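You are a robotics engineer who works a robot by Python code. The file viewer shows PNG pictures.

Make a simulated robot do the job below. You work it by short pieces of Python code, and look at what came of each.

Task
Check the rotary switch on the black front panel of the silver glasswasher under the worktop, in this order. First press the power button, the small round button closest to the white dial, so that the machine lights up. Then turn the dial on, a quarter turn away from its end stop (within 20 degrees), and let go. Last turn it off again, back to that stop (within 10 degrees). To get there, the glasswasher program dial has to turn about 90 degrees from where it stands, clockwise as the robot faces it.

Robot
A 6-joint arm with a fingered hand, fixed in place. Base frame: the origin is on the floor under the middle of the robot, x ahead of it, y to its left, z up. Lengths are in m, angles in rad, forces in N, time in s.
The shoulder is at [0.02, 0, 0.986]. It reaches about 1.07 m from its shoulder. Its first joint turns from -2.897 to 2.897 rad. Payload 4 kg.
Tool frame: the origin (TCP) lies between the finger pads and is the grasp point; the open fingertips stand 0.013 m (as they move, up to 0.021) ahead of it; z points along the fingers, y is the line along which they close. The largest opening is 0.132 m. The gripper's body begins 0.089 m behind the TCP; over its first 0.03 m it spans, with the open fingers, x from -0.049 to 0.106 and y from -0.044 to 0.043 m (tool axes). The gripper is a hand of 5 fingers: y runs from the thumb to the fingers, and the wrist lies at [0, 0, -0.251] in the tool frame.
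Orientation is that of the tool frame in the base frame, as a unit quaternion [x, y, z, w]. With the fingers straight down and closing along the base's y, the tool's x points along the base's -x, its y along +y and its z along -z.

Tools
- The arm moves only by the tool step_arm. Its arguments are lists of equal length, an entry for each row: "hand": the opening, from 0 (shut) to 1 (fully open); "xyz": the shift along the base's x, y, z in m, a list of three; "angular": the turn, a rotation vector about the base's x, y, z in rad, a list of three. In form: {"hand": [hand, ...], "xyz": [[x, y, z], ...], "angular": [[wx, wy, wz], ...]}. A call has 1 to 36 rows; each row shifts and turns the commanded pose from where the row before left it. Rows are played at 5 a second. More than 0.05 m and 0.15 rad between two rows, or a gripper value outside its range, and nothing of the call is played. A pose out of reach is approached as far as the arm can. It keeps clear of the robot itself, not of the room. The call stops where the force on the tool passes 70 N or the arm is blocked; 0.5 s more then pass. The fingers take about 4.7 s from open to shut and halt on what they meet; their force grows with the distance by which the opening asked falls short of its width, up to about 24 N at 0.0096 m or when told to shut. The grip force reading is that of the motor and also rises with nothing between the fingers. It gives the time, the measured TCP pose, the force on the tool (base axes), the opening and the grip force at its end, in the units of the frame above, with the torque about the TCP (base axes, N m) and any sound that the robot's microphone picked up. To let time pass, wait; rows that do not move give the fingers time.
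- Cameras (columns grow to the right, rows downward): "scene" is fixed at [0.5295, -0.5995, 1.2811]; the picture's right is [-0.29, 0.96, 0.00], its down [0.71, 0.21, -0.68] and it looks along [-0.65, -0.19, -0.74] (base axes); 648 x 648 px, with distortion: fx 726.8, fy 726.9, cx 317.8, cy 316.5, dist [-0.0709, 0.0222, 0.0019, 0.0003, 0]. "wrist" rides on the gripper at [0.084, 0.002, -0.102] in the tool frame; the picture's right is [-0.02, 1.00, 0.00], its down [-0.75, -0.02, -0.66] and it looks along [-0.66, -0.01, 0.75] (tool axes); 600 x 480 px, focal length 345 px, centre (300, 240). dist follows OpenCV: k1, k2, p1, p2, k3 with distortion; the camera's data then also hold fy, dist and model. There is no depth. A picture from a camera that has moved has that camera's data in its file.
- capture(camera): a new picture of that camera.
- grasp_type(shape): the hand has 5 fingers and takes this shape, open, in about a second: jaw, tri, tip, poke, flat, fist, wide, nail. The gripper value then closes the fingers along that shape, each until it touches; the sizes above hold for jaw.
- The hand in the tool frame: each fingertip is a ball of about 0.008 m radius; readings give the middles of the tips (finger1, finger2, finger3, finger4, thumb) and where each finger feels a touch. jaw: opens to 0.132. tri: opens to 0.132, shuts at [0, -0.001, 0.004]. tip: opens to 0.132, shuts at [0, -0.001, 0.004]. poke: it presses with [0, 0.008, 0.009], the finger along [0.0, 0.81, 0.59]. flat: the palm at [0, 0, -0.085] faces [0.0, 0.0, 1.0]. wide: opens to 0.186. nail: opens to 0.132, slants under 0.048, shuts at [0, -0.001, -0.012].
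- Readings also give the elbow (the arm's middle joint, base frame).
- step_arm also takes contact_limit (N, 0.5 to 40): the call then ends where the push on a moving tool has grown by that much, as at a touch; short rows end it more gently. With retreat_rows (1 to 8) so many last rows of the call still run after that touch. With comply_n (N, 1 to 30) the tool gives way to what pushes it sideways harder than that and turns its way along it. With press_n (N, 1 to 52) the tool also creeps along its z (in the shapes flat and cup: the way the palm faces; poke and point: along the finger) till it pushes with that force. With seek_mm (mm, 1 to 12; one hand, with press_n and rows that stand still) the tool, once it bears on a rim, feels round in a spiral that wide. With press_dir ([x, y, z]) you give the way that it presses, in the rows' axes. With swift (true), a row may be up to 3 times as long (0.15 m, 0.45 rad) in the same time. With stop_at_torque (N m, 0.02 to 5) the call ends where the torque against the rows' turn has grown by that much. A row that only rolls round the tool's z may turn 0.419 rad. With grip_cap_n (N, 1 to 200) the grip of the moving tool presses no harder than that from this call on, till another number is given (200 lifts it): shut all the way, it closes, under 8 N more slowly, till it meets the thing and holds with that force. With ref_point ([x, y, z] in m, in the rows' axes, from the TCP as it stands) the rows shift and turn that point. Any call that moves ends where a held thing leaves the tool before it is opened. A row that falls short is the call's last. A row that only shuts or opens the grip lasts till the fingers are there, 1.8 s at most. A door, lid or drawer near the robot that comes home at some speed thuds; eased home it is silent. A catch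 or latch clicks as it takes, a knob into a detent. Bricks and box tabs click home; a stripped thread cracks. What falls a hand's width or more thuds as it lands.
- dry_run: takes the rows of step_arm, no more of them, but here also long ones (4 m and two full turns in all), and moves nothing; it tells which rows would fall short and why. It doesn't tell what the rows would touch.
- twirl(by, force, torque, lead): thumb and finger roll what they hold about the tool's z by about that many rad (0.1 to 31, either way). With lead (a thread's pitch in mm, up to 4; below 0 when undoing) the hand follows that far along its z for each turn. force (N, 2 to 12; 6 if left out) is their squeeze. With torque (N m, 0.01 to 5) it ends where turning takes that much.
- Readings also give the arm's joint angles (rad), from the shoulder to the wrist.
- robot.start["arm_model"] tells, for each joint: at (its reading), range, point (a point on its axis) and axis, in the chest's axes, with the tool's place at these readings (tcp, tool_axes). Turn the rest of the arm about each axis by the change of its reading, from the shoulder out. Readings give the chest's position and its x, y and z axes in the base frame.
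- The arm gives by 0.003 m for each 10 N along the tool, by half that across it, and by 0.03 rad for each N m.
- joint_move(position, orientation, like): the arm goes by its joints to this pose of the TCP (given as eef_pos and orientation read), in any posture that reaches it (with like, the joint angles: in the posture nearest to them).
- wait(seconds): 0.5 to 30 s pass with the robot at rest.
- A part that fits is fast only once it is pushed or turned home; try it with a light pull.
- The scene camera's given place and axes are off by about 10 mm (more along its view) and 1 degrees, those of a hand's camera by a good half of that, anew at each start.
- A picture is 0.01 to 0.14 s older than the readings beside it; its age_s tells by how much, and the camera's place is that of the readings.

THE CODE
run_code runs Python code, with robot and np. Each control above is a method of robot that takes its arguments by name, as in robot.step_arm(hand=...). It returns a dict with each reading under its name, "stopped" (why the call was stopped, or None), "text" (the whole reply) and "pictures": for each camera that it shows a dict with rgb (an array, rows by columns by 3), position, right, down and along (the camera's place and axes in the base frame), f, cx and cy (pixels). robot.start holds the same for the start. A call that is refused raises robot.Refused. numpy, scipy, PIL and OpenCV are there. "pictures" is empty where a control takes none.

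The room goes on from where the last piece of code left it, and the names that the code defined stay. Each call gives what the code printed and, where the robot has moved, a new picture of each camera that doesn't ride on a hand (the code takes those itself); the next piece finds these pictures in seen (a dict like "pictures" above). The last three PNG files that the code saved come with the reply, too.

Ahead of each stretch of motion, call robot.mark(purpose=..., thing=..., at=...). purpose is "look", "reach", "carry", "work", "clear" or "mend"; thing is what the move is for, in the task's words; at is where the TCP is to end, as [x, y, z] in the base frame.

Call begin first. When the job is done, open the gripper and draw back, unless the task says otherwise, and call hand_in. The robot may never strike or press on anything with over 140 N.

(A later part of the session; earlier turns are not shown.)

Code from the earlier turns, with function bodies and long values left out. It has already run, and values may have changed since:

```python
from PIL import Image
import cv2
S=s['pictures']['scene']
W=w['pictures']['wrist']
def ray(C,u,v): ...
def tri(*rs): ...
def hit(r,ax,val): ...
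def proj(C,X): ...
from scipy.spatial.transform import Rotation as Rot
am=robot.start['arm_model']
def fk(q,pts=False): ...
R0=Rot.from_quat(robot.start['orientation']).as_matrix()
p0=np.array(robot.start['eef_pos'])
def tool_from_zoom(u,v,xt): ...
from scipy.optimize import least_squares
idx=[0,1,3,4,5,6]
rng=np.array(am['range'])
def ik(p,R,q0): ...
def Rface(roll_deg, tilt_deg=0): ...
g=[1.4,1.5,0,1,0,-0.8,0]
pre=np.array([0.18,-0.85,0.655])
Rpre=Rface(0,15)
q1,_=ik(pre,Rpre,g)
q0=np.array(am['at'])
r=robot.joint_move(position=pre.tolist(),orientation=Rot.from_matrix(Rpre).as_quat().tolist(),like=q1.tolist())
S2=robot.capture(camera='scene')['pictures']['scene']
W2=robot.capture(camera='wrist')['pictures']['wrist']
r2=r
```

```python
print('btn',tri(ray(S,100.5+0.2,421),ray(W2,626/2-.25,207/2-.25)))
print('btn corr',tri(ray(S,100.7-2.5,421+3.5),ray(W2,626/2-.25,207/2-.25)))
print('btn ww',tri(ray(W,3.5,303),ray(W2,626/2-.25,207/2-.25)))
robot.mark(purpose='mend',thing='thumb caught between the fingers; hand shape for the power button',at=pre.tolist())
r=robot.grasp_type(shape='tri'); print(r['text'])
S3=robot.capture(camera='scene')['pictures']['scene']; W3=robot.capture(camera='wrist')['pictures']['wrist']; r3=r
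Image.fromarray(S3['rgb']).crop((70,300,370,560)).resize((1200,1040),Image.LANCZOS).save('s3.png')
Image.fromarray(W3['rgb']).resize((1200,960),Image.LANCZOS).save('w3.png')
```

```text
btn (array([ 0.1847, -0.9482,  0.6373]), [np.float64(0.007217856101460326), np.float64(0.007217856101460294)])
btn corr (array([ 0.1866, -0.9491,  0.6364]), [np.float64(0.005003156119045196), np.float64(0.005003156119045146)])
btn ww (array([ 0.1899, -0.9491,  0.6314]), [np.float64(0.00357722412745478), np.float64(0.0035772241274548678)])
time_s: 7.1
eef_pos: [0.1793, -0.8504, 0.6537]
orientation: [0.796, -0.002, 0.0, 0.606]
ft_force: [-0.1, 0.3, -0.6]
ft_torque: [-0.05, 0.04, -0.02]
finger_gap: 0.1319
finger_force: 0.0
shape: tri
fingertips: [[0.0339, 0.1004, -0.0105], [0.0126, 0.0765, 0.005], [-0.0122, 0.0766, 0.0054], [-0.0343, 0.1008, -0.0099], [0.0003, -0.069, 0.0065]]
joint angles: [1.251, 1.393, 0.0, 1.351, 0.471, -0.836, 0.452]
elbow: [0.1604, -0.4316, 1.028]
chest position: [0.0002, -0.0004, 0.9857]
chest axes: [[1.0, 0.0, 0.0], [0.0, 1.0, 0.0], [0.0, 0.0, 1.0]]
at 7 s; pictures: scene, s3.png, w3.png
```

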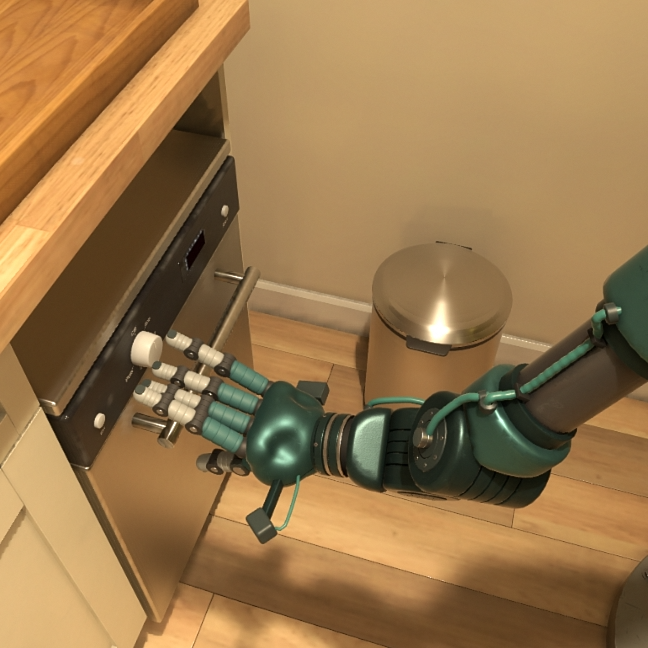

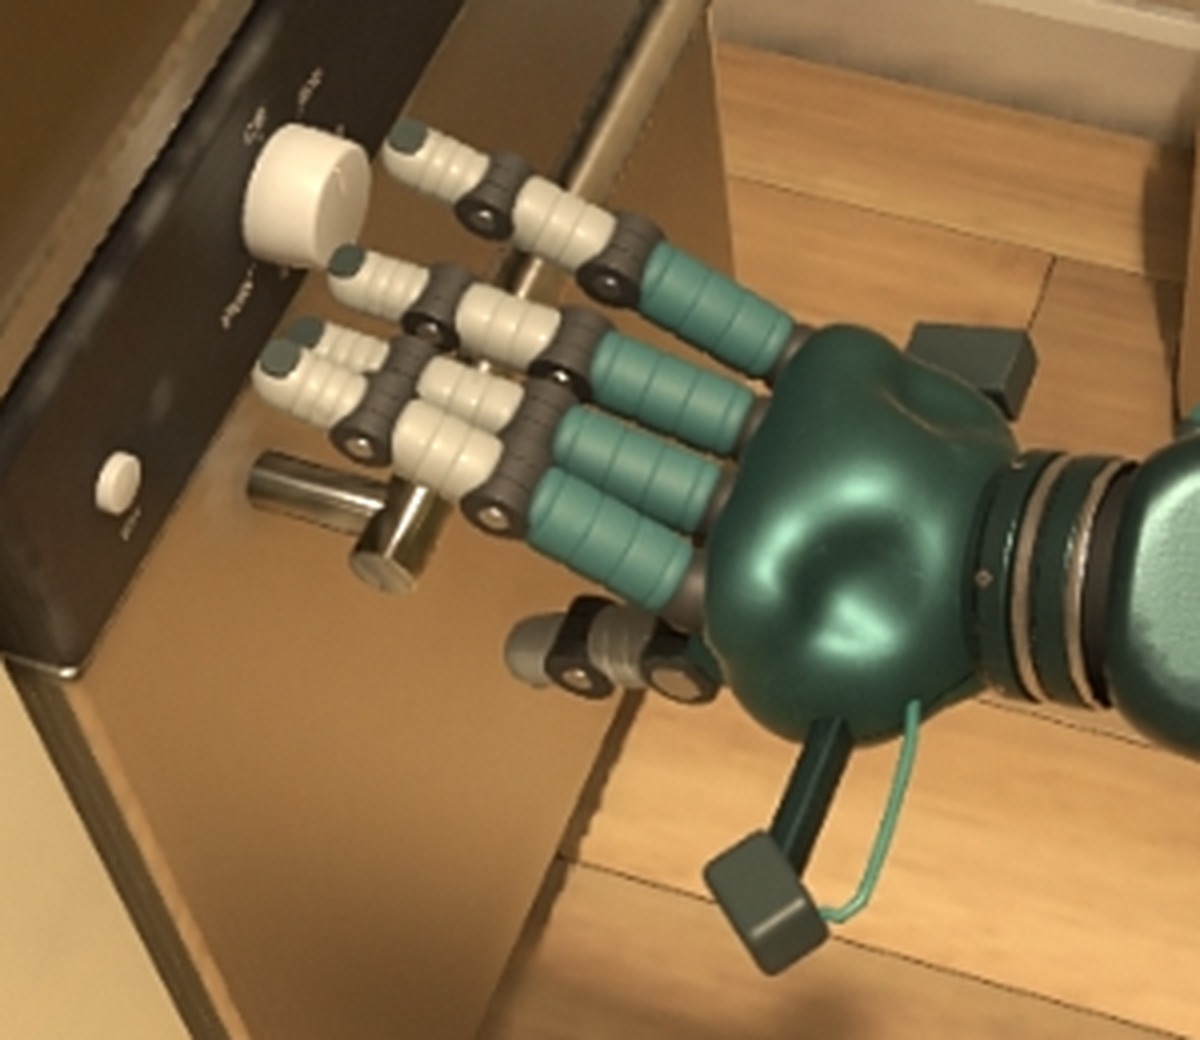

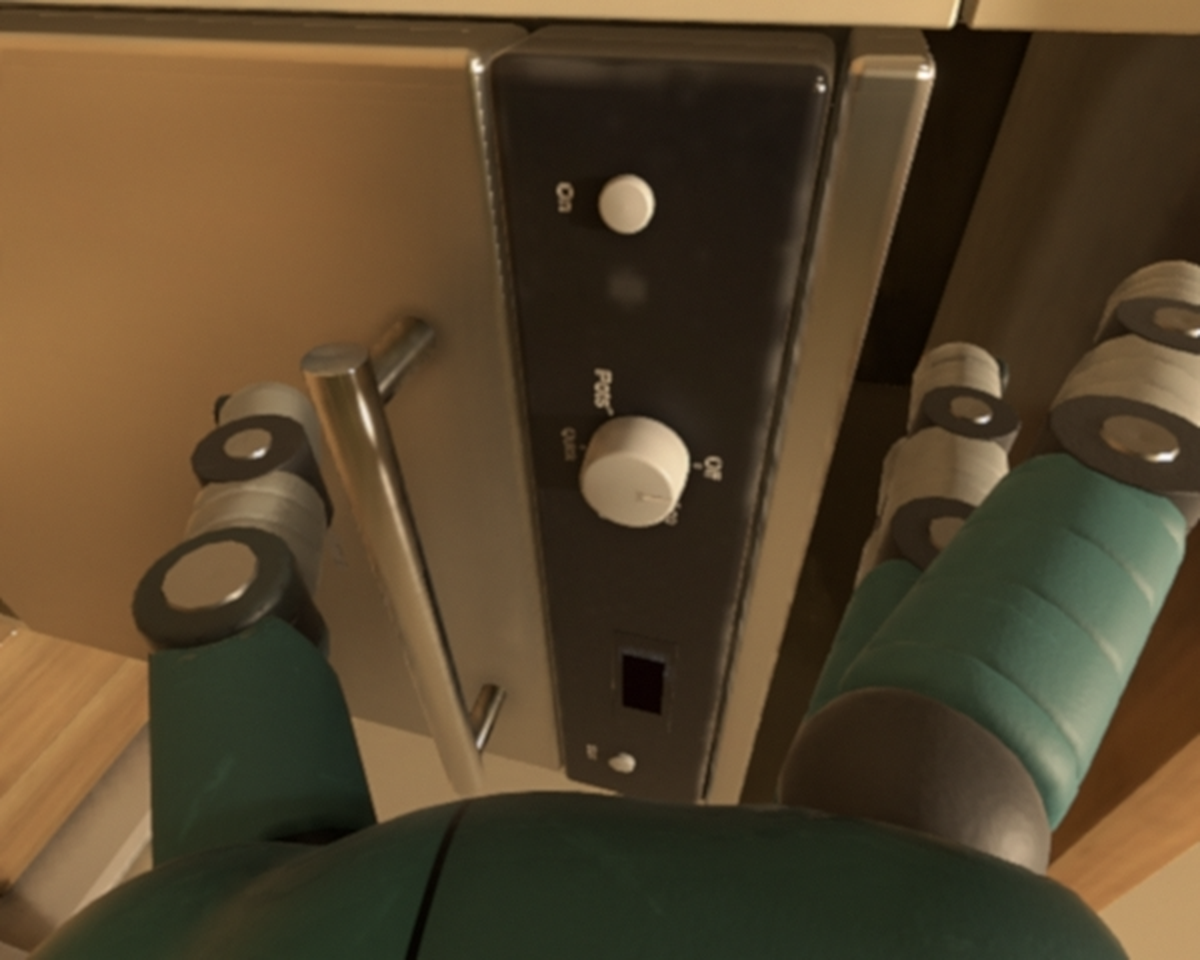

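```python
def z2(U,V,k,x0=0,y0=0): return (x0+(U+.5)/k-.5,y0+(V+.5)/k-.5)
A=lambda U,V:z2(U,V,5,40,280); B=lambda U,V:z2(U,V,5,130,120); Wz=lambda U,V:z2(U,V,2); W0z=lambda U,V:z2(U,V,5,0,120)
obs={'btn':[('s',S,A(304,705),.7),('w',W3,Wz(626,207),.7),('w',W,W0z(14,915),2)],
'dial':[('s',S,A(578,357),.7),('w',W3,Wz(630,493),1)],
'btn2':[('s',S,B(479,455),.7),('w',W3,Wz(620,765),1)],
'hend':[('s',S,A(628,815),1),('w',W3,Wz(336,360),1),('w',W,W0z(255,612),1.5)],
'post':[('s',S,A(476,692),1.5),('w',W3,Wz(413,338),1.5),('w',W,W0z(50,553),1.5)],
'post2':[('s',S,B(428,770),1.5),('w',W3,Wz(491,695),1.5)],
'BL':[('s',S,A(243,938),1.5),('w',W3,Wz(482,68),2),('w',W,W0z(146,872),1.5)],
'disp':[('s',S,B(328,650),1),('w',W3,Wz(643,683),1)],
'doorb':[('s',S,(160,622),1.5),('w',W,(139,148),1.5)]}
def tipw(r,i): return np.array(r['eef_pos'])+Rot.from_quat(r['orientation']).as_matrix()@r['fingertips'][i]
known=[('s',S,z2(175,615,5,448,60),tipw(robot.start,4),1),('s',S,z2(905,865,5,448,60),tipw(robot.start,3),1),
('s',S,z2(283,378,4,70,300),tipw(r3,0),2),('s',S,z2(410,152,4,70,300),tipw(r3,3),2),('s',S,z2(355,277,4,70,300),tipw(r3,2),2)]
def cor(C,e):
    M=np.array([C['right'],C['down'],C['along']]).T; D=dict(C)
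    D['position']=np.array(C['position'])+M@e[:3]; M2=M@Rot.from_rotvec(e[3:]).as_matrix()
    D['right'],D['down'],D['along']=M2.T; return D
def BA():
    names=list(obs); X0=np.concatenate([tri(*[ray(o[1],*o[2]) for o in obs[n]])[0] for n in names])
    def f(x):
        E={'s':x[:6],'w':x[6:12]};P=dict(zip(names,x[12:].reshape(-1,3)))
        res=[x[:3]/[.006,.006,.012],x[3:6]/.012,x[6:9]/[.0035,.0035,.006],x[9:12]/.007]
        for n in names:
            for c,C,uv,sg in obs[n]: res.append((proj(cor(C,E[c]),P[n])-uv)/sg)
        for c,C,uv,X,sg in known: res.append((proj(cor(C,E[c]),X)-uv)/sg)
        res.append(np.array([P['btn'][2]-P['btn2'][2],P['post'][2]-P['post2'][2],P['post'][2]-P['hend'][2]])/.001)
        return np.concatenate(res)
    s=least_squares(f,np.r_[np.zeros(12),X0],x_scale=.01); sd=np.sqrt(np.diag(np.linalg.inv(s.jac.T@s.jac)))
    print('cost',s.cost,len(s.fun),'es',s.x[:6],'ew',s.x[6:12])
    P=dict(zip(names,s.x[12:].reshape(-1,3)))
    for n,d in zip(names,sd[12:].reshape(-1,3)): print(n,P[n],d)
    return s.x[:6],s.x[6:12],P
es,ew,P=BA()
Image.fromarray(W3['rgb']).crop((260,170,380,290)).resize((960,960),Image.LANCZOS).save('w3d.png')
```

```text
cost 10.380133529882771 69 es [-0.0022 -0.0024 -0.0105 -0.0129 -0.0034 -0.0067] ew [ 0.0017  0.0026 -0.0101 -0.0048  0.0052 -0.0044]
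btn [ 0.1914 -0.9488  0.6386] [0.0013 0.0023 0.0025]
dial [ 0.0912 -0.9306  0.6456] [0.0019 0.0023 0.0027]
btn2 [-0.1707 -0.9509  0.6381] [0.0034 0.003  0.0027]
hend [ 0.1506 -0.9064  0.5526] [0.0013 0.0023 0.003 ]
post [ 0.1305 -0.956   0.5519] [0.0015 0.0027 0.003 ]
post2 [-0.1296 -0.9566  0.5517] [0.0039 0.0034 0.0031]
BL [ 0.2255 -0.9565  0.5931] [0.0013 0.0028 0.003 ]
disp [-0.0743 -0.9537  0.6494] [0.0034 0.003  0.003 ]
doorb [ 0.2268 -0.9579  0.1037] [0.0031 0.0052 0.0103]
at 7 s; pictures: w3d.png
```

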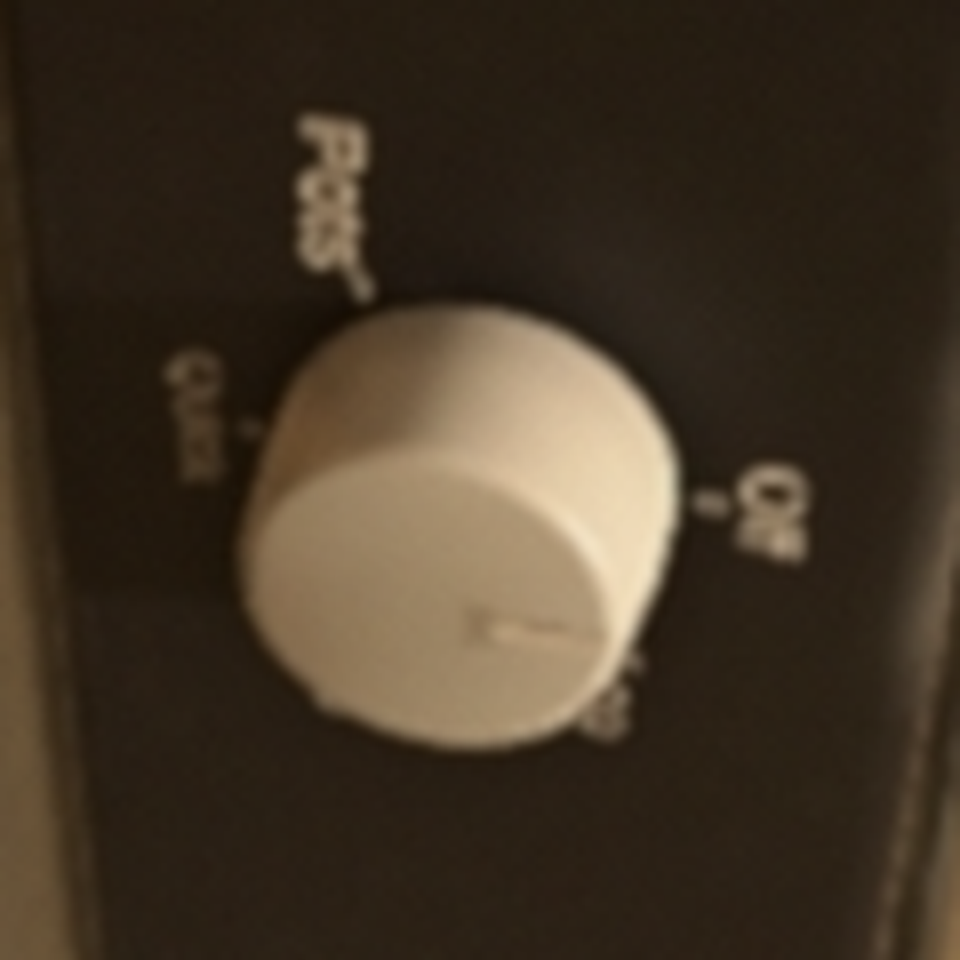

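```python
known+= [('w',W2,Wz(637,398),tipw(r2,0),1.5),('w',W2,Wz(630,676),tipw(r2,3),1.5),('w',W,(491,141),tipw(robot.start,0),3),('w',W,(111,219),tipw(robot.start,4),3)]
es,ew,P=BA()
def overlay(C,e,r,name,extra=[],k=2,crop=None):
    D=cor(C,e); im=cv2.resize(C['rgb'],None,fx=k,fy=k,interpolation=cv2.INTER_CUBIC)
    for X,rad in [(tipw(r,i),.008) for i in range(5)]+extra:
        v=X-D['position'];v/=np.linalg.norm(v);a=np.cross(v,[0,0,1.]);a/=np.linalg.norm(a);b=np.cross(v,a)
        pts=np.array([(proj(D,X+rad*(a*np.cos(t)+b*np.sin(t)))+.5)*k-.5 for t in np.linspace(0,6.283,30)])
        cv2.polylines(im,[np.round(pts).astype(np.int32)],True,(255,0,0),1)
    if crop: im=im[crop[1]*k:crop[3]*k,crop[0]*k:crop[2]*k]
    Image.fromarray(im).save(name)
overlay(W,ew,robot.start,'o0.png'); overlay(W2,ew,r2,'o2.png',[(P['btn'],.002)]); overlay(W3,ew,r3,'o3.png',[(P['btn'],.002),(P['dial'],.002)])
```

```text
cost 14.482956424791972 77 es [-0.0026 -0.0018 -0.0116 -0.0124 -0.0032 -0.0066] ew [ 0.0045  0.0012 -0.013  -0.0077  0.0045 -0.0096]
btn [ 0.1937 -0.9478  0.6414] [0.0008 0.0017 0.0008]
dial [ 0.0937 -0.9294  0.6487] [0.0015 0.0017 0.0011]
btn2 [-0.1676 -0.9494  0.6413] [0.0028 0.0023 0.0012]
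hend [ 0.1521 -0.9058  0.5548] [0.0011 0.0019 0.0018]
post [ 0.132  -0.9555  0.5543] [0.0013 0.0023 0.0018]
post2 [-0.1282 -0.9556  0.5541] [0.0038 0.003  0.002 ]
BL [ 0.2274 -0.9559  0.5954] [0.001  0.0024 0.0018]
disp [-0.0708 -0.9519  0.6531] [0.0029 0.0024 0.0016]
doorb [ 0.228  -0.9572  0.1072] [0.0027 0.0048 0.0091]
at 7 s; pictures: o0.png, o2.png, o3.png
```

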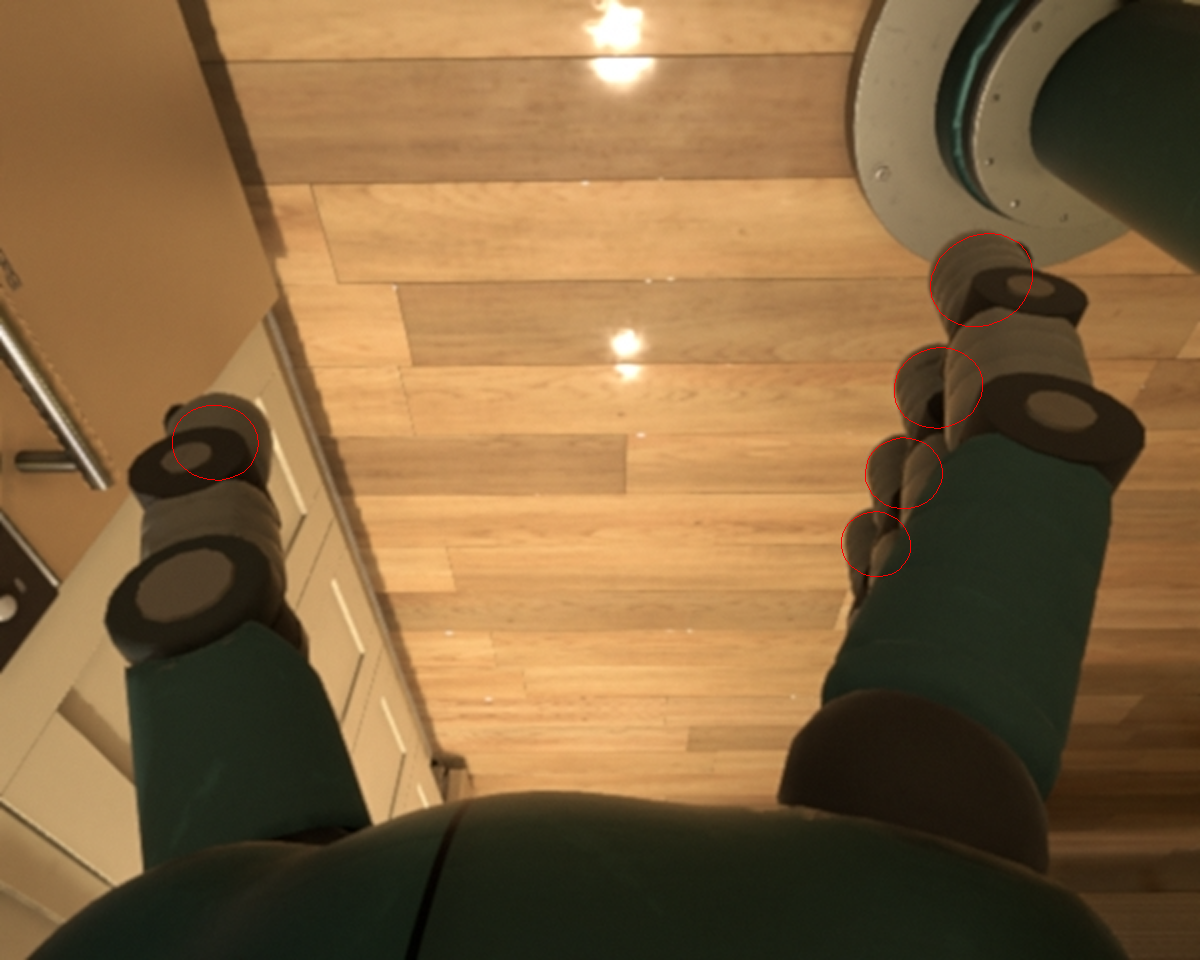

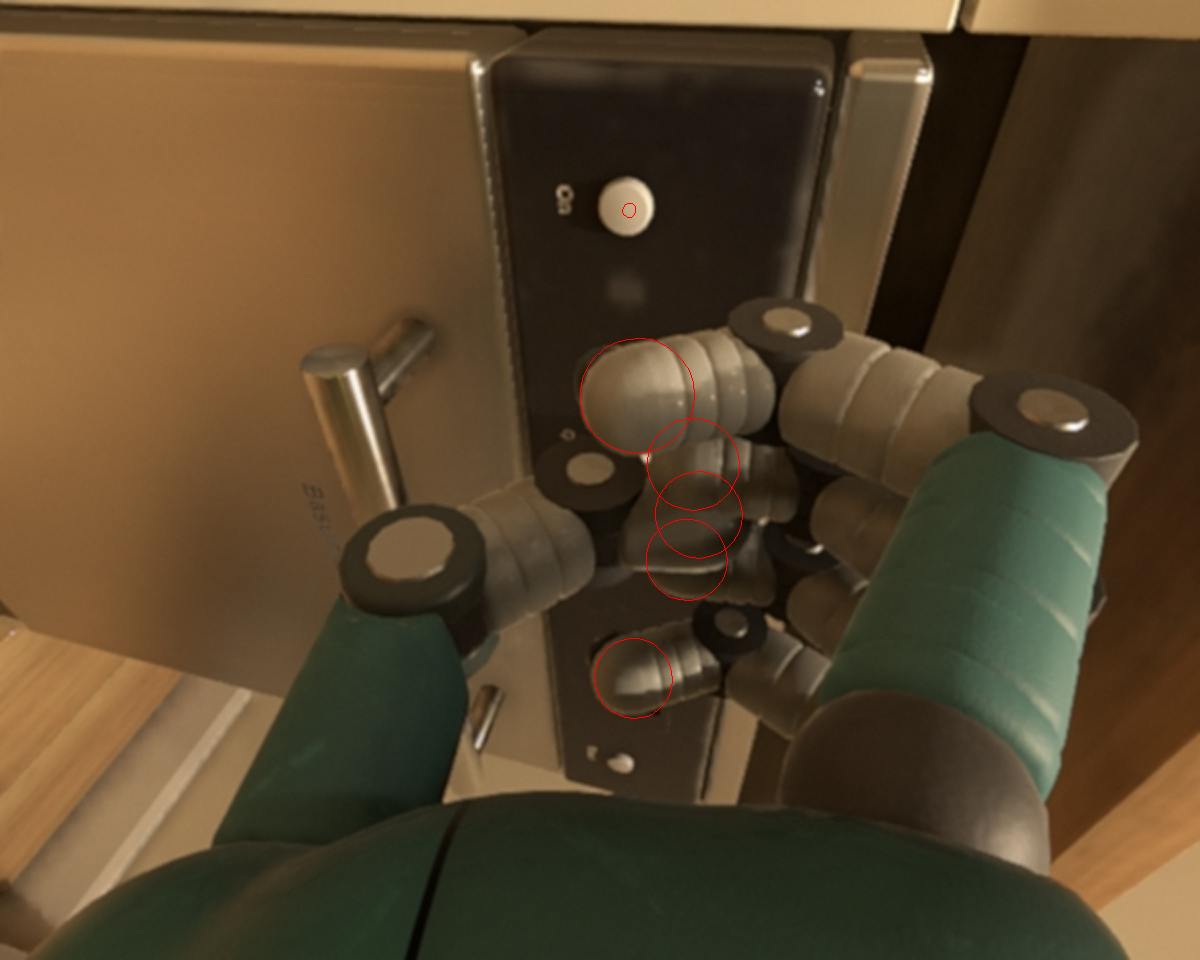

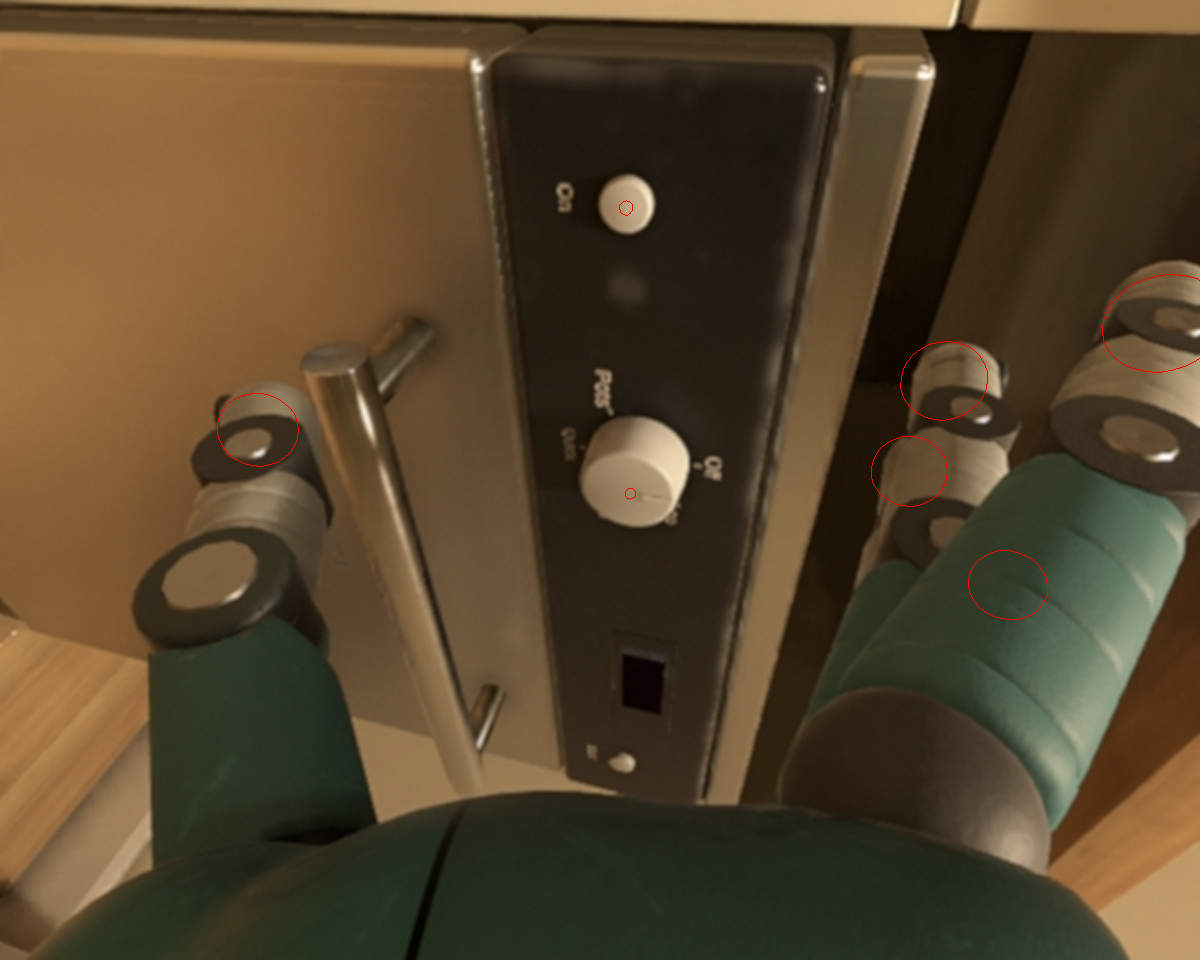

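```python
def pose(r): return np.array(r['eef_pos']),Rot.from_quat(r['orientation']).as_matrix()
def rows(p0,R0_,p1,R1,n,h0,h1,via=None,ease=True):
    t=np.linspace(0,1,n+1); s=(1-np.cos(np.pi*t))/2 if ease else t
    pts=[p0]+(via or [])+[p1]
    from math import comb
    m=len(pts)-1
    Pp=sum(np.outer(comb(m,i)*s**i*(1-s)**(m-i),pts[i]) for i in range(m+1))
    w=Rot.from_matrix(R1@R0_.T).as_rotvec()
    return dict(hand=(h0+(h1-h0)*np.minimum(1,t[1:]*1.15)).tolist(),xyz=np.diff(Pp,axis=0).tolist(),angular=np.outer(np.diff(s),w).tolist())
def snap():
    return robot.capture(camera='scene')['pictures']['scene'],robot.capture(camera='wrist')['pictures']['wrist']
Rb=Rface(0,-8); H=0.48
tb=P['btn']+[0,0.010+0.014,0]-Rb@[0,-0.0415,0.011]
rw=rows(*pose(r),tb,Rb,14,1,H)
print(tb); d=robot.dry_run(**rw); print(d['text'])
print(ik(tb+[0,-0.03,0],Rb,g))
```

```text
[ 0.1937 -0.9071  0.6809]
every row is in reach
fingertips at the last pose, as now bent (base frame): [[0.23, -0.882, 0.78], [0.207, -0.9, 0.759], [0.183, -0.9, 0.759], [0.16, -0.882, 0.78], [0.194, -0.923, 0.615]]
(array([ 1.2669,  1.7334,  0.    ,  0.6582,  0.5002, -0.9046,  0.3621]), np.float64(2.946245903657665e-11))
at 7 s; pictures: scene
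```

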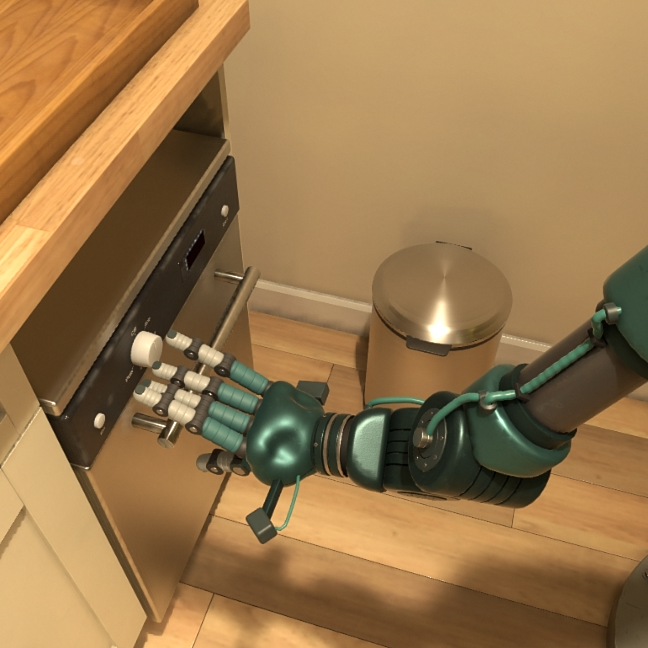

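```python
robot.mark(purpose='reach',thing='power button',at=tb.tolist())
r=robot.step_arm(**rw); print(r['text']); r4=r
S4,W4=snap()
overlay(W4,ew,r4,'o4.png',[(P['btn'],.002),(P['dial'],.002)])
overlay(S4,es,r4,'s4.png',[(P['btn'],.002),(P['dial'],.002)],k=4,crop=(40,300,300,520))
print('thumb',tipw(r,4),[tipw(r,i) for i in range(4)])
```

```text
time_s: 10.5
eef_pos: [0.1946, -0.9065, 0.6818]
orientation: [0.653, 0.002, 0.0, 0.757]
ft_force: [-0.4, 0.1, 0.1]
ft_torque: [0.03, 0.02, 0.0]
finger_gap: 0.0602
finger_force: 0.0
shape: tri
fingertips: [[0.0344, 0.0969, -0.0072], [0.0121, 0.0361, 0.0055], [-0.0117, 0.0362, 0.0048], [-0.0343, 0.0991, -0.0089], [-0.0001, -0.042, 0.0027]]
joint angles: [1.237, 1.676, 0.0, 0.845, 0.649, -1.007, 0.517]
elbow: [0.1699, -0.421, 0.8966]
joints allow a turn about the tool's z of: [2.443, -3.491]
chest position: [0.0002, -0.0004, 0.9857]
chest axes: [[1.0, 0.0, 0.0], [0.0, 1.0, 0.0], [0.0, 0.0, 1.0]]
thumb [ 0.1944 -0.9153  0.6407] [array([ 0.2292, -0.8851,  0.7765]), array([ 0.2068, -0.9066,  0.7183]), array([ 0.183 , -0.906 ,  0.7183]), array([ 0.1605, -0.8832,  0.7786])]
at 10 s; pictures: scene, o4.png, s4.png
```

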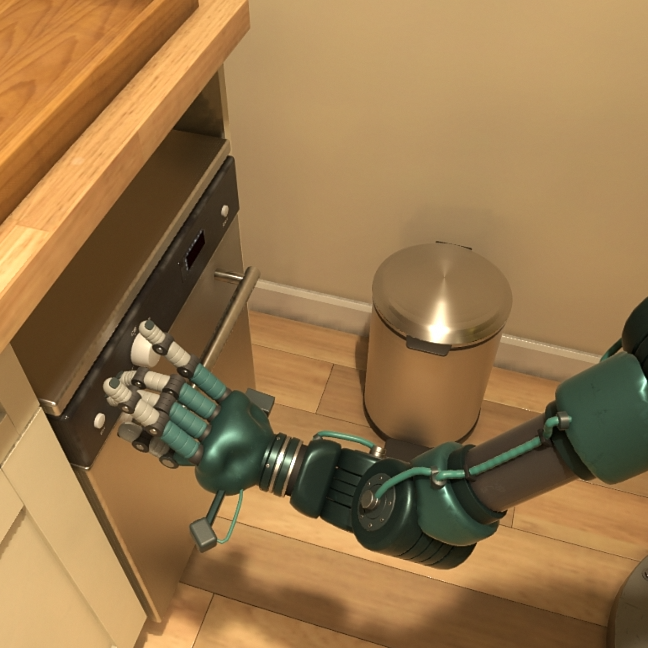

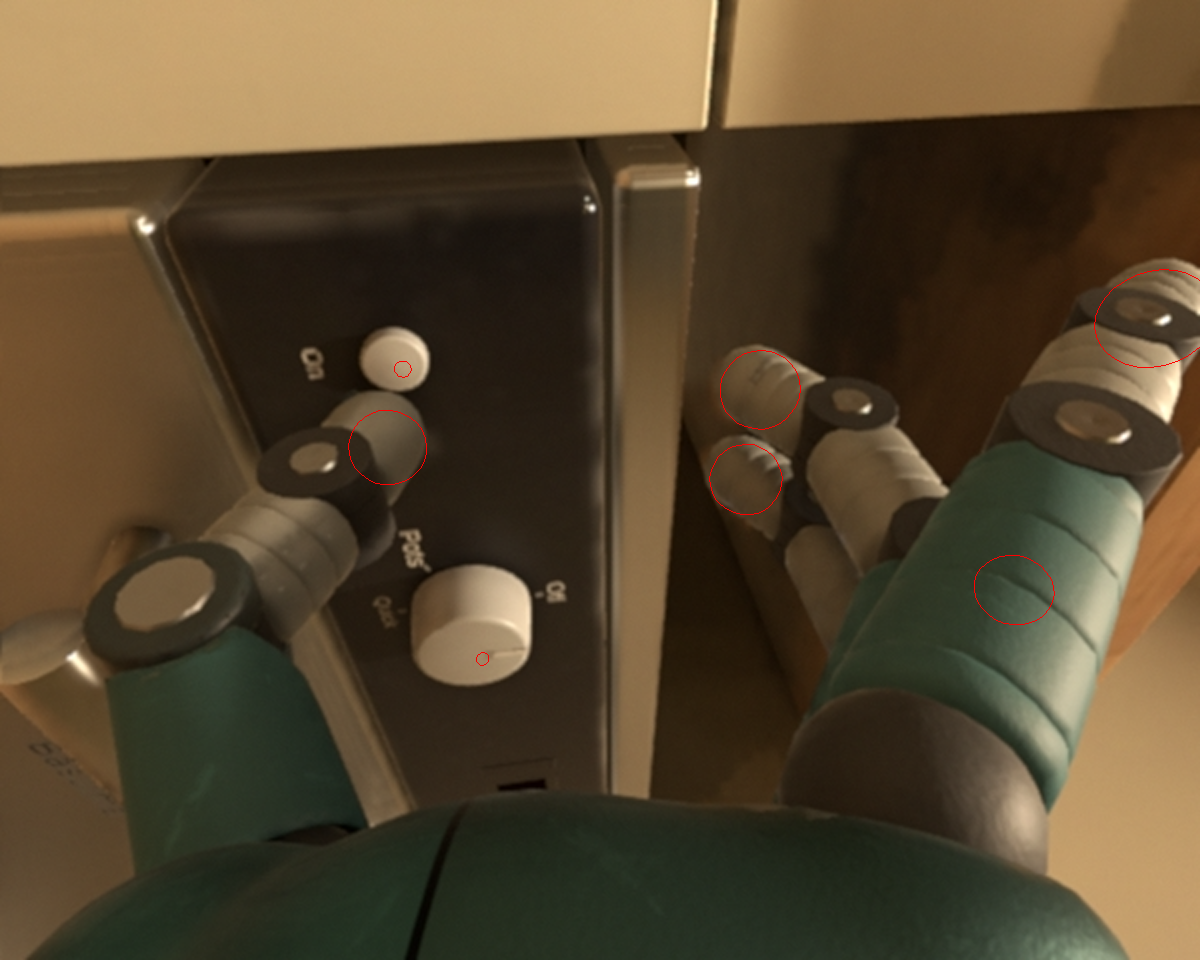

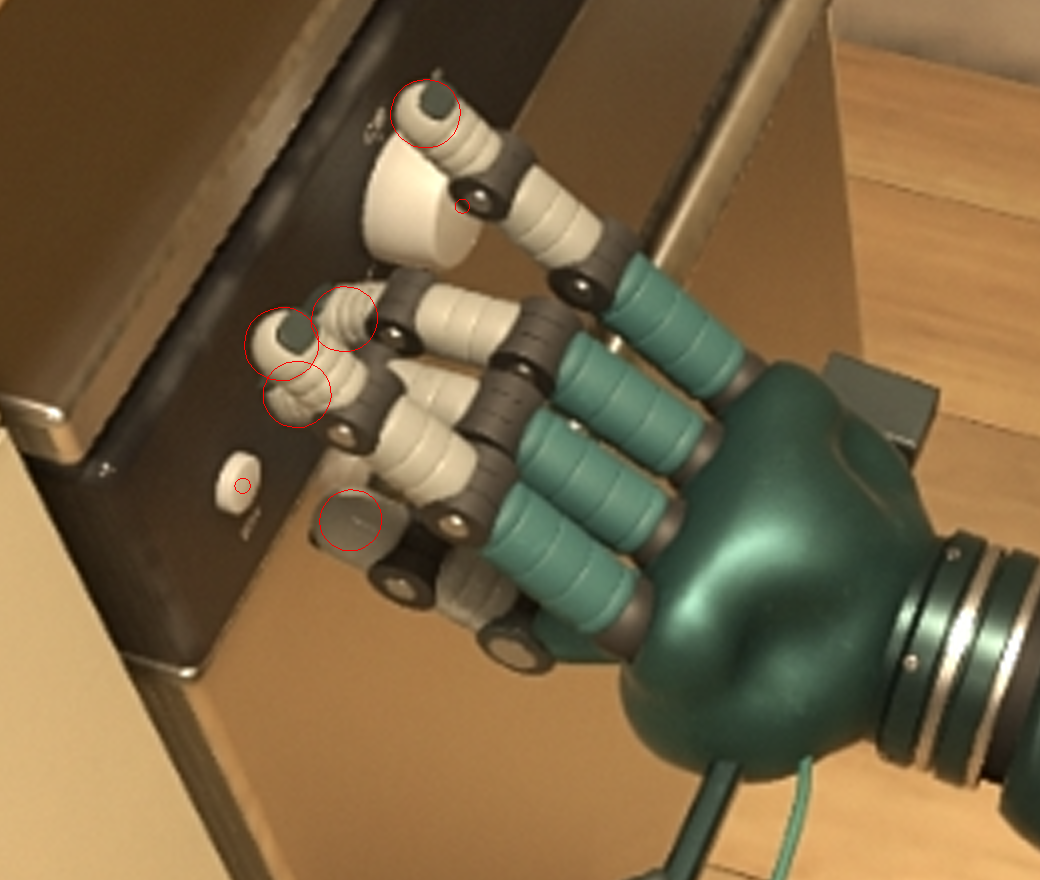

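```python
obs['btn'].append(('w',W4,Wz(398,363),1)); obs['dial'].append(('w',W4,Wz(473,654),1)); obs['BL'].append(('w',W4,Wz(155,227),3))
es,ew,P=BA()
dlt=P['btn']-tipw(r4,4); print('delta',dlt)
assert abs(dlt[0])<.005 and abs(dlt[2])<.005
xyz=[[dlt[0]/4,-0.0048,dlt[2]/4]]*4+[[0,-0.002,0]]*9+[[0,0.006,0],[0,0.01,0]]
robot.mark(purpose='work',thing='power button',at=(np.array(r4['eef_pos'])+dlt+[0,0.007,0]).tolist())
r=robot.step_arm(hand=[H]*len(xyz),xyz=xyz,angular=[[0,0,0]]*len(xyz),contact_limit=8,retreat_rows=2); print(r['text']); r5=r
S5,W5=snap()
overlay(W5,ew,r5,'o5.png',[(P['btn'],.002),(P['dial'],.002)])
Image.fromarray(S5['rgb']).crop((40,180,300,480)).resize((1040,1200),Image.LANCZOS).save('s5.png')
print('thumb',tipw(r,4))
```

```text
cost 19.798106242859056 83 es [ 0.0013 -0.0011 -0.0139 -0.0112 -0.0091 -0.0056] ew [ 0.0048  0.002  -0.013  -0.0007  0.0018 -0.0131]
btn [ 0.1938 -0.9504  0.64  ] [0.0008 0.0014 0.0006]
dial [ 0.0922 -0.933   0.6464] [0.0013 0.0013 0.0008]
btn2 [-0.1698 -0.9531  0.64  ] [0.0027 0.002  0.0011]
hend [ 0.1513 -0.9082  0.5526] [0.0011 0.0017 0.0017]
post [ 0.1314 -0.9584  0.5521] [0.0013 0.0021 0.0017]
post2 [-0.1307 -0.9595  0.552 ] [0.0037 0.0027 0.0019]
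BL [ 0.2278 -0.9588  0.5931] [0.0009 0.0022 0.0015]
disp [-0.0723 -0.9551  0.6521] [0.0029 0.0021 0.0016]
doorb [ 0.2272 -0.9639  0.0982] [0.0028 0.0043 0.0087]
delta [-0.0006 -0.0351 -0.0006]
time_s: 13.5
eef_pos: [0.194, -0.9143, 0.6811]
orientation: [0.653, 0.0, 0.0, 0.757]
ft_force: [0.6, 0.6, -0.3]
ft_torque: [-0.03, 0.0, 0.02]
finger_gap: 0.0634
finger_force: 0.0
shape: tri
fingertips: [[0.0346, 0.1034, -0.0118], [0.0122, 0.039, 0.005], [-0.0122, 0.0397, 0.0043], [-0.0346, 0.0999, -0.0106], [0.0003, -0.0429, 0.0031]]
joint angles: [1.248, 1.688, 0.0, 0.801, 0.604, -0.988, 0.473]
elbow: [0.1627, -0.424, 0.8948]
joints allow a turn about the tool's z of: [2.443, -3.491]
a touch in row 9; it went on from row 14
chest position: [0.0002, -0.0004, 0.9857]
chest axes: [[1.0, 0.0, 0.0], [0.0, 1.0, 0.0], [0.0, 0.0, 1.0]]
heard: click
thumb [ 0.1943 -0.9237  0.6391]
at 14 s; pictures: scene, o5.png, s5.png
```

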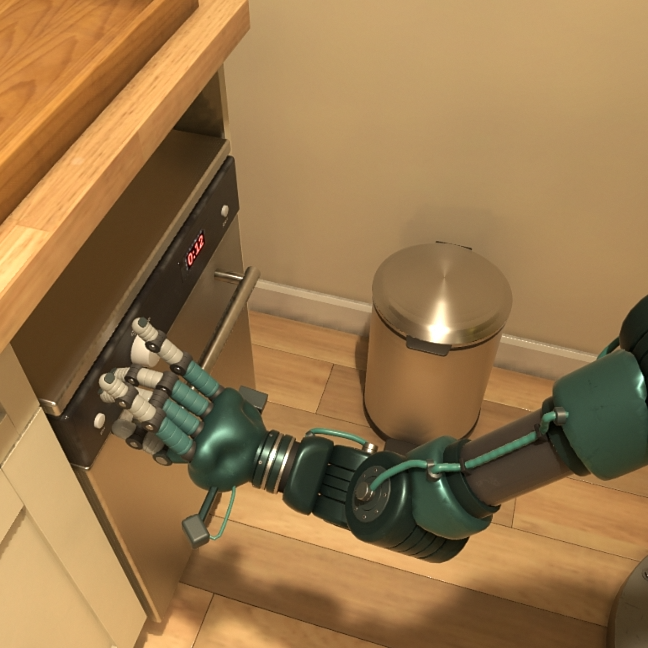

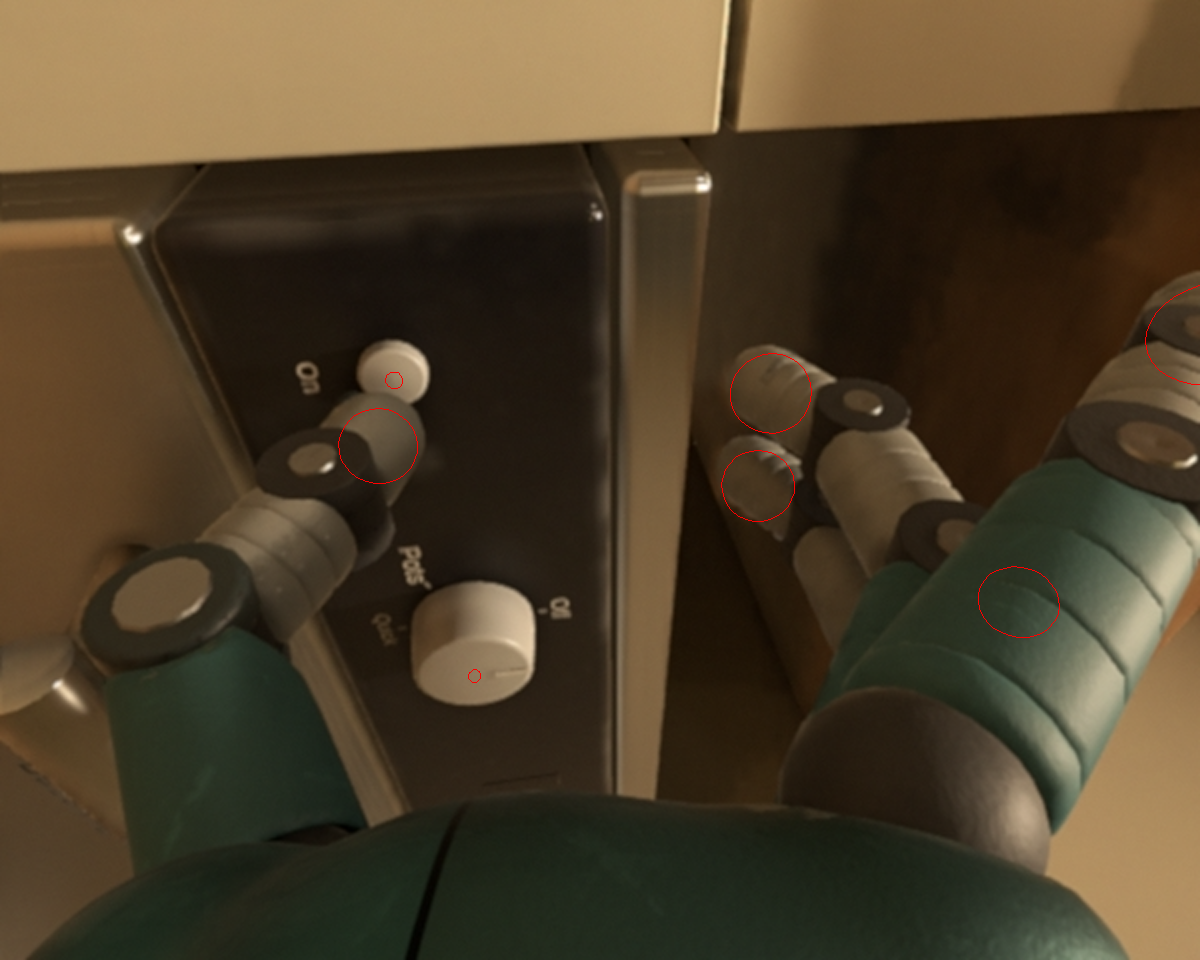

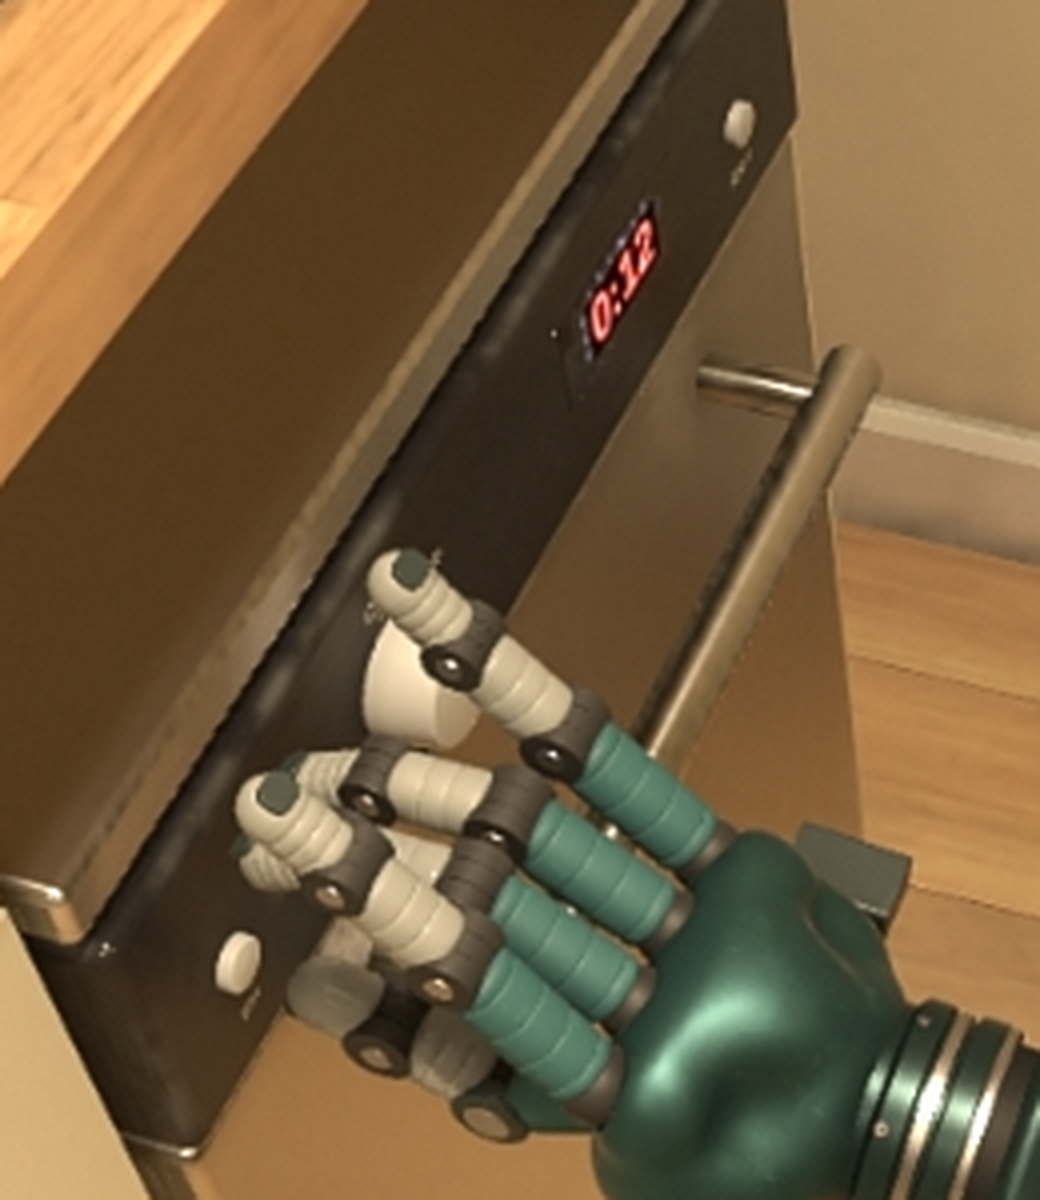

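```python
D=cor(W5,ew); p5,R5=pose(r5); o,dv=ray(D,*Wz(162,592)); o=R5.T@(o-p5); dv=R5.T@dv
print('thumb knuckle tool',hit((o,dv),0,0.011))
Rd=Rface(0,0); td=np.array([0.0925,-0.907,0.6468])
robot.mark(purpose='reach',thing='glasswasher program dial',at=[0.0925,-0.937,0.6468])
r=robot.step_arm(**rows(p5,R5,td,Rd,9,H,H,via=[np.array([0.14,-0.900,0.662])])); print(r['text']); r6=r
S6,W6=snap()
overlay(W6,ew,r6,'o6.png',[(P['btn'],.002),(P['dial'],.002)])
overlay(S6,es,r6,'s6.png',[(P['btn'],.002),(P['dial'],.002)],k=4,crop=(70,220,330,460))
Image.fromarray(W6['rgb']).crop((230,120,370,260)).resize((980,980),Image.LANCZOS).save('w6d.png')
```

```text
thumb knuckle tool [ 0.011  -0.0608 -0.0459]
time_s: 15.8
eef_pos: [0.0919, -0.9071, 0.6473]
orientation: [0.706, 0.003, 0.0, 0.709]
ft_force: [0.4, -0.2, -0.2]
ft_torque: [-0.02, -0.04, -0.04]
finger_gap: 0.0627
finger_force: 0.0
shape: tri
fingertips: [[0.0346, 0.1034, -0.0118], [0.0122, 0.039, 0.005], [-0.0122, 0.0397, 0.0043], [-0.0346, 0.0999, -0.0106], [0.0006, -0.0421, 0.0033]]
joint angles: [1.428, 1.588, 0.0, 1.052, 0.286, -1.056, 0.244]
elbow: [0.0858, -0.4484, 0.9377]
joints allow a turn about the tool's z of: [2.793, -3.142]
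chest position: [0.0002, -0.0004, 0.9857]
chest axes: [[1.0, -0.0001, 0.0], [0.0001, 1.0, 0.0], [0.0, 0.0, 1.0]]
at 16 s; pictures: scene, o6.png, s6.png, w6d.png
```

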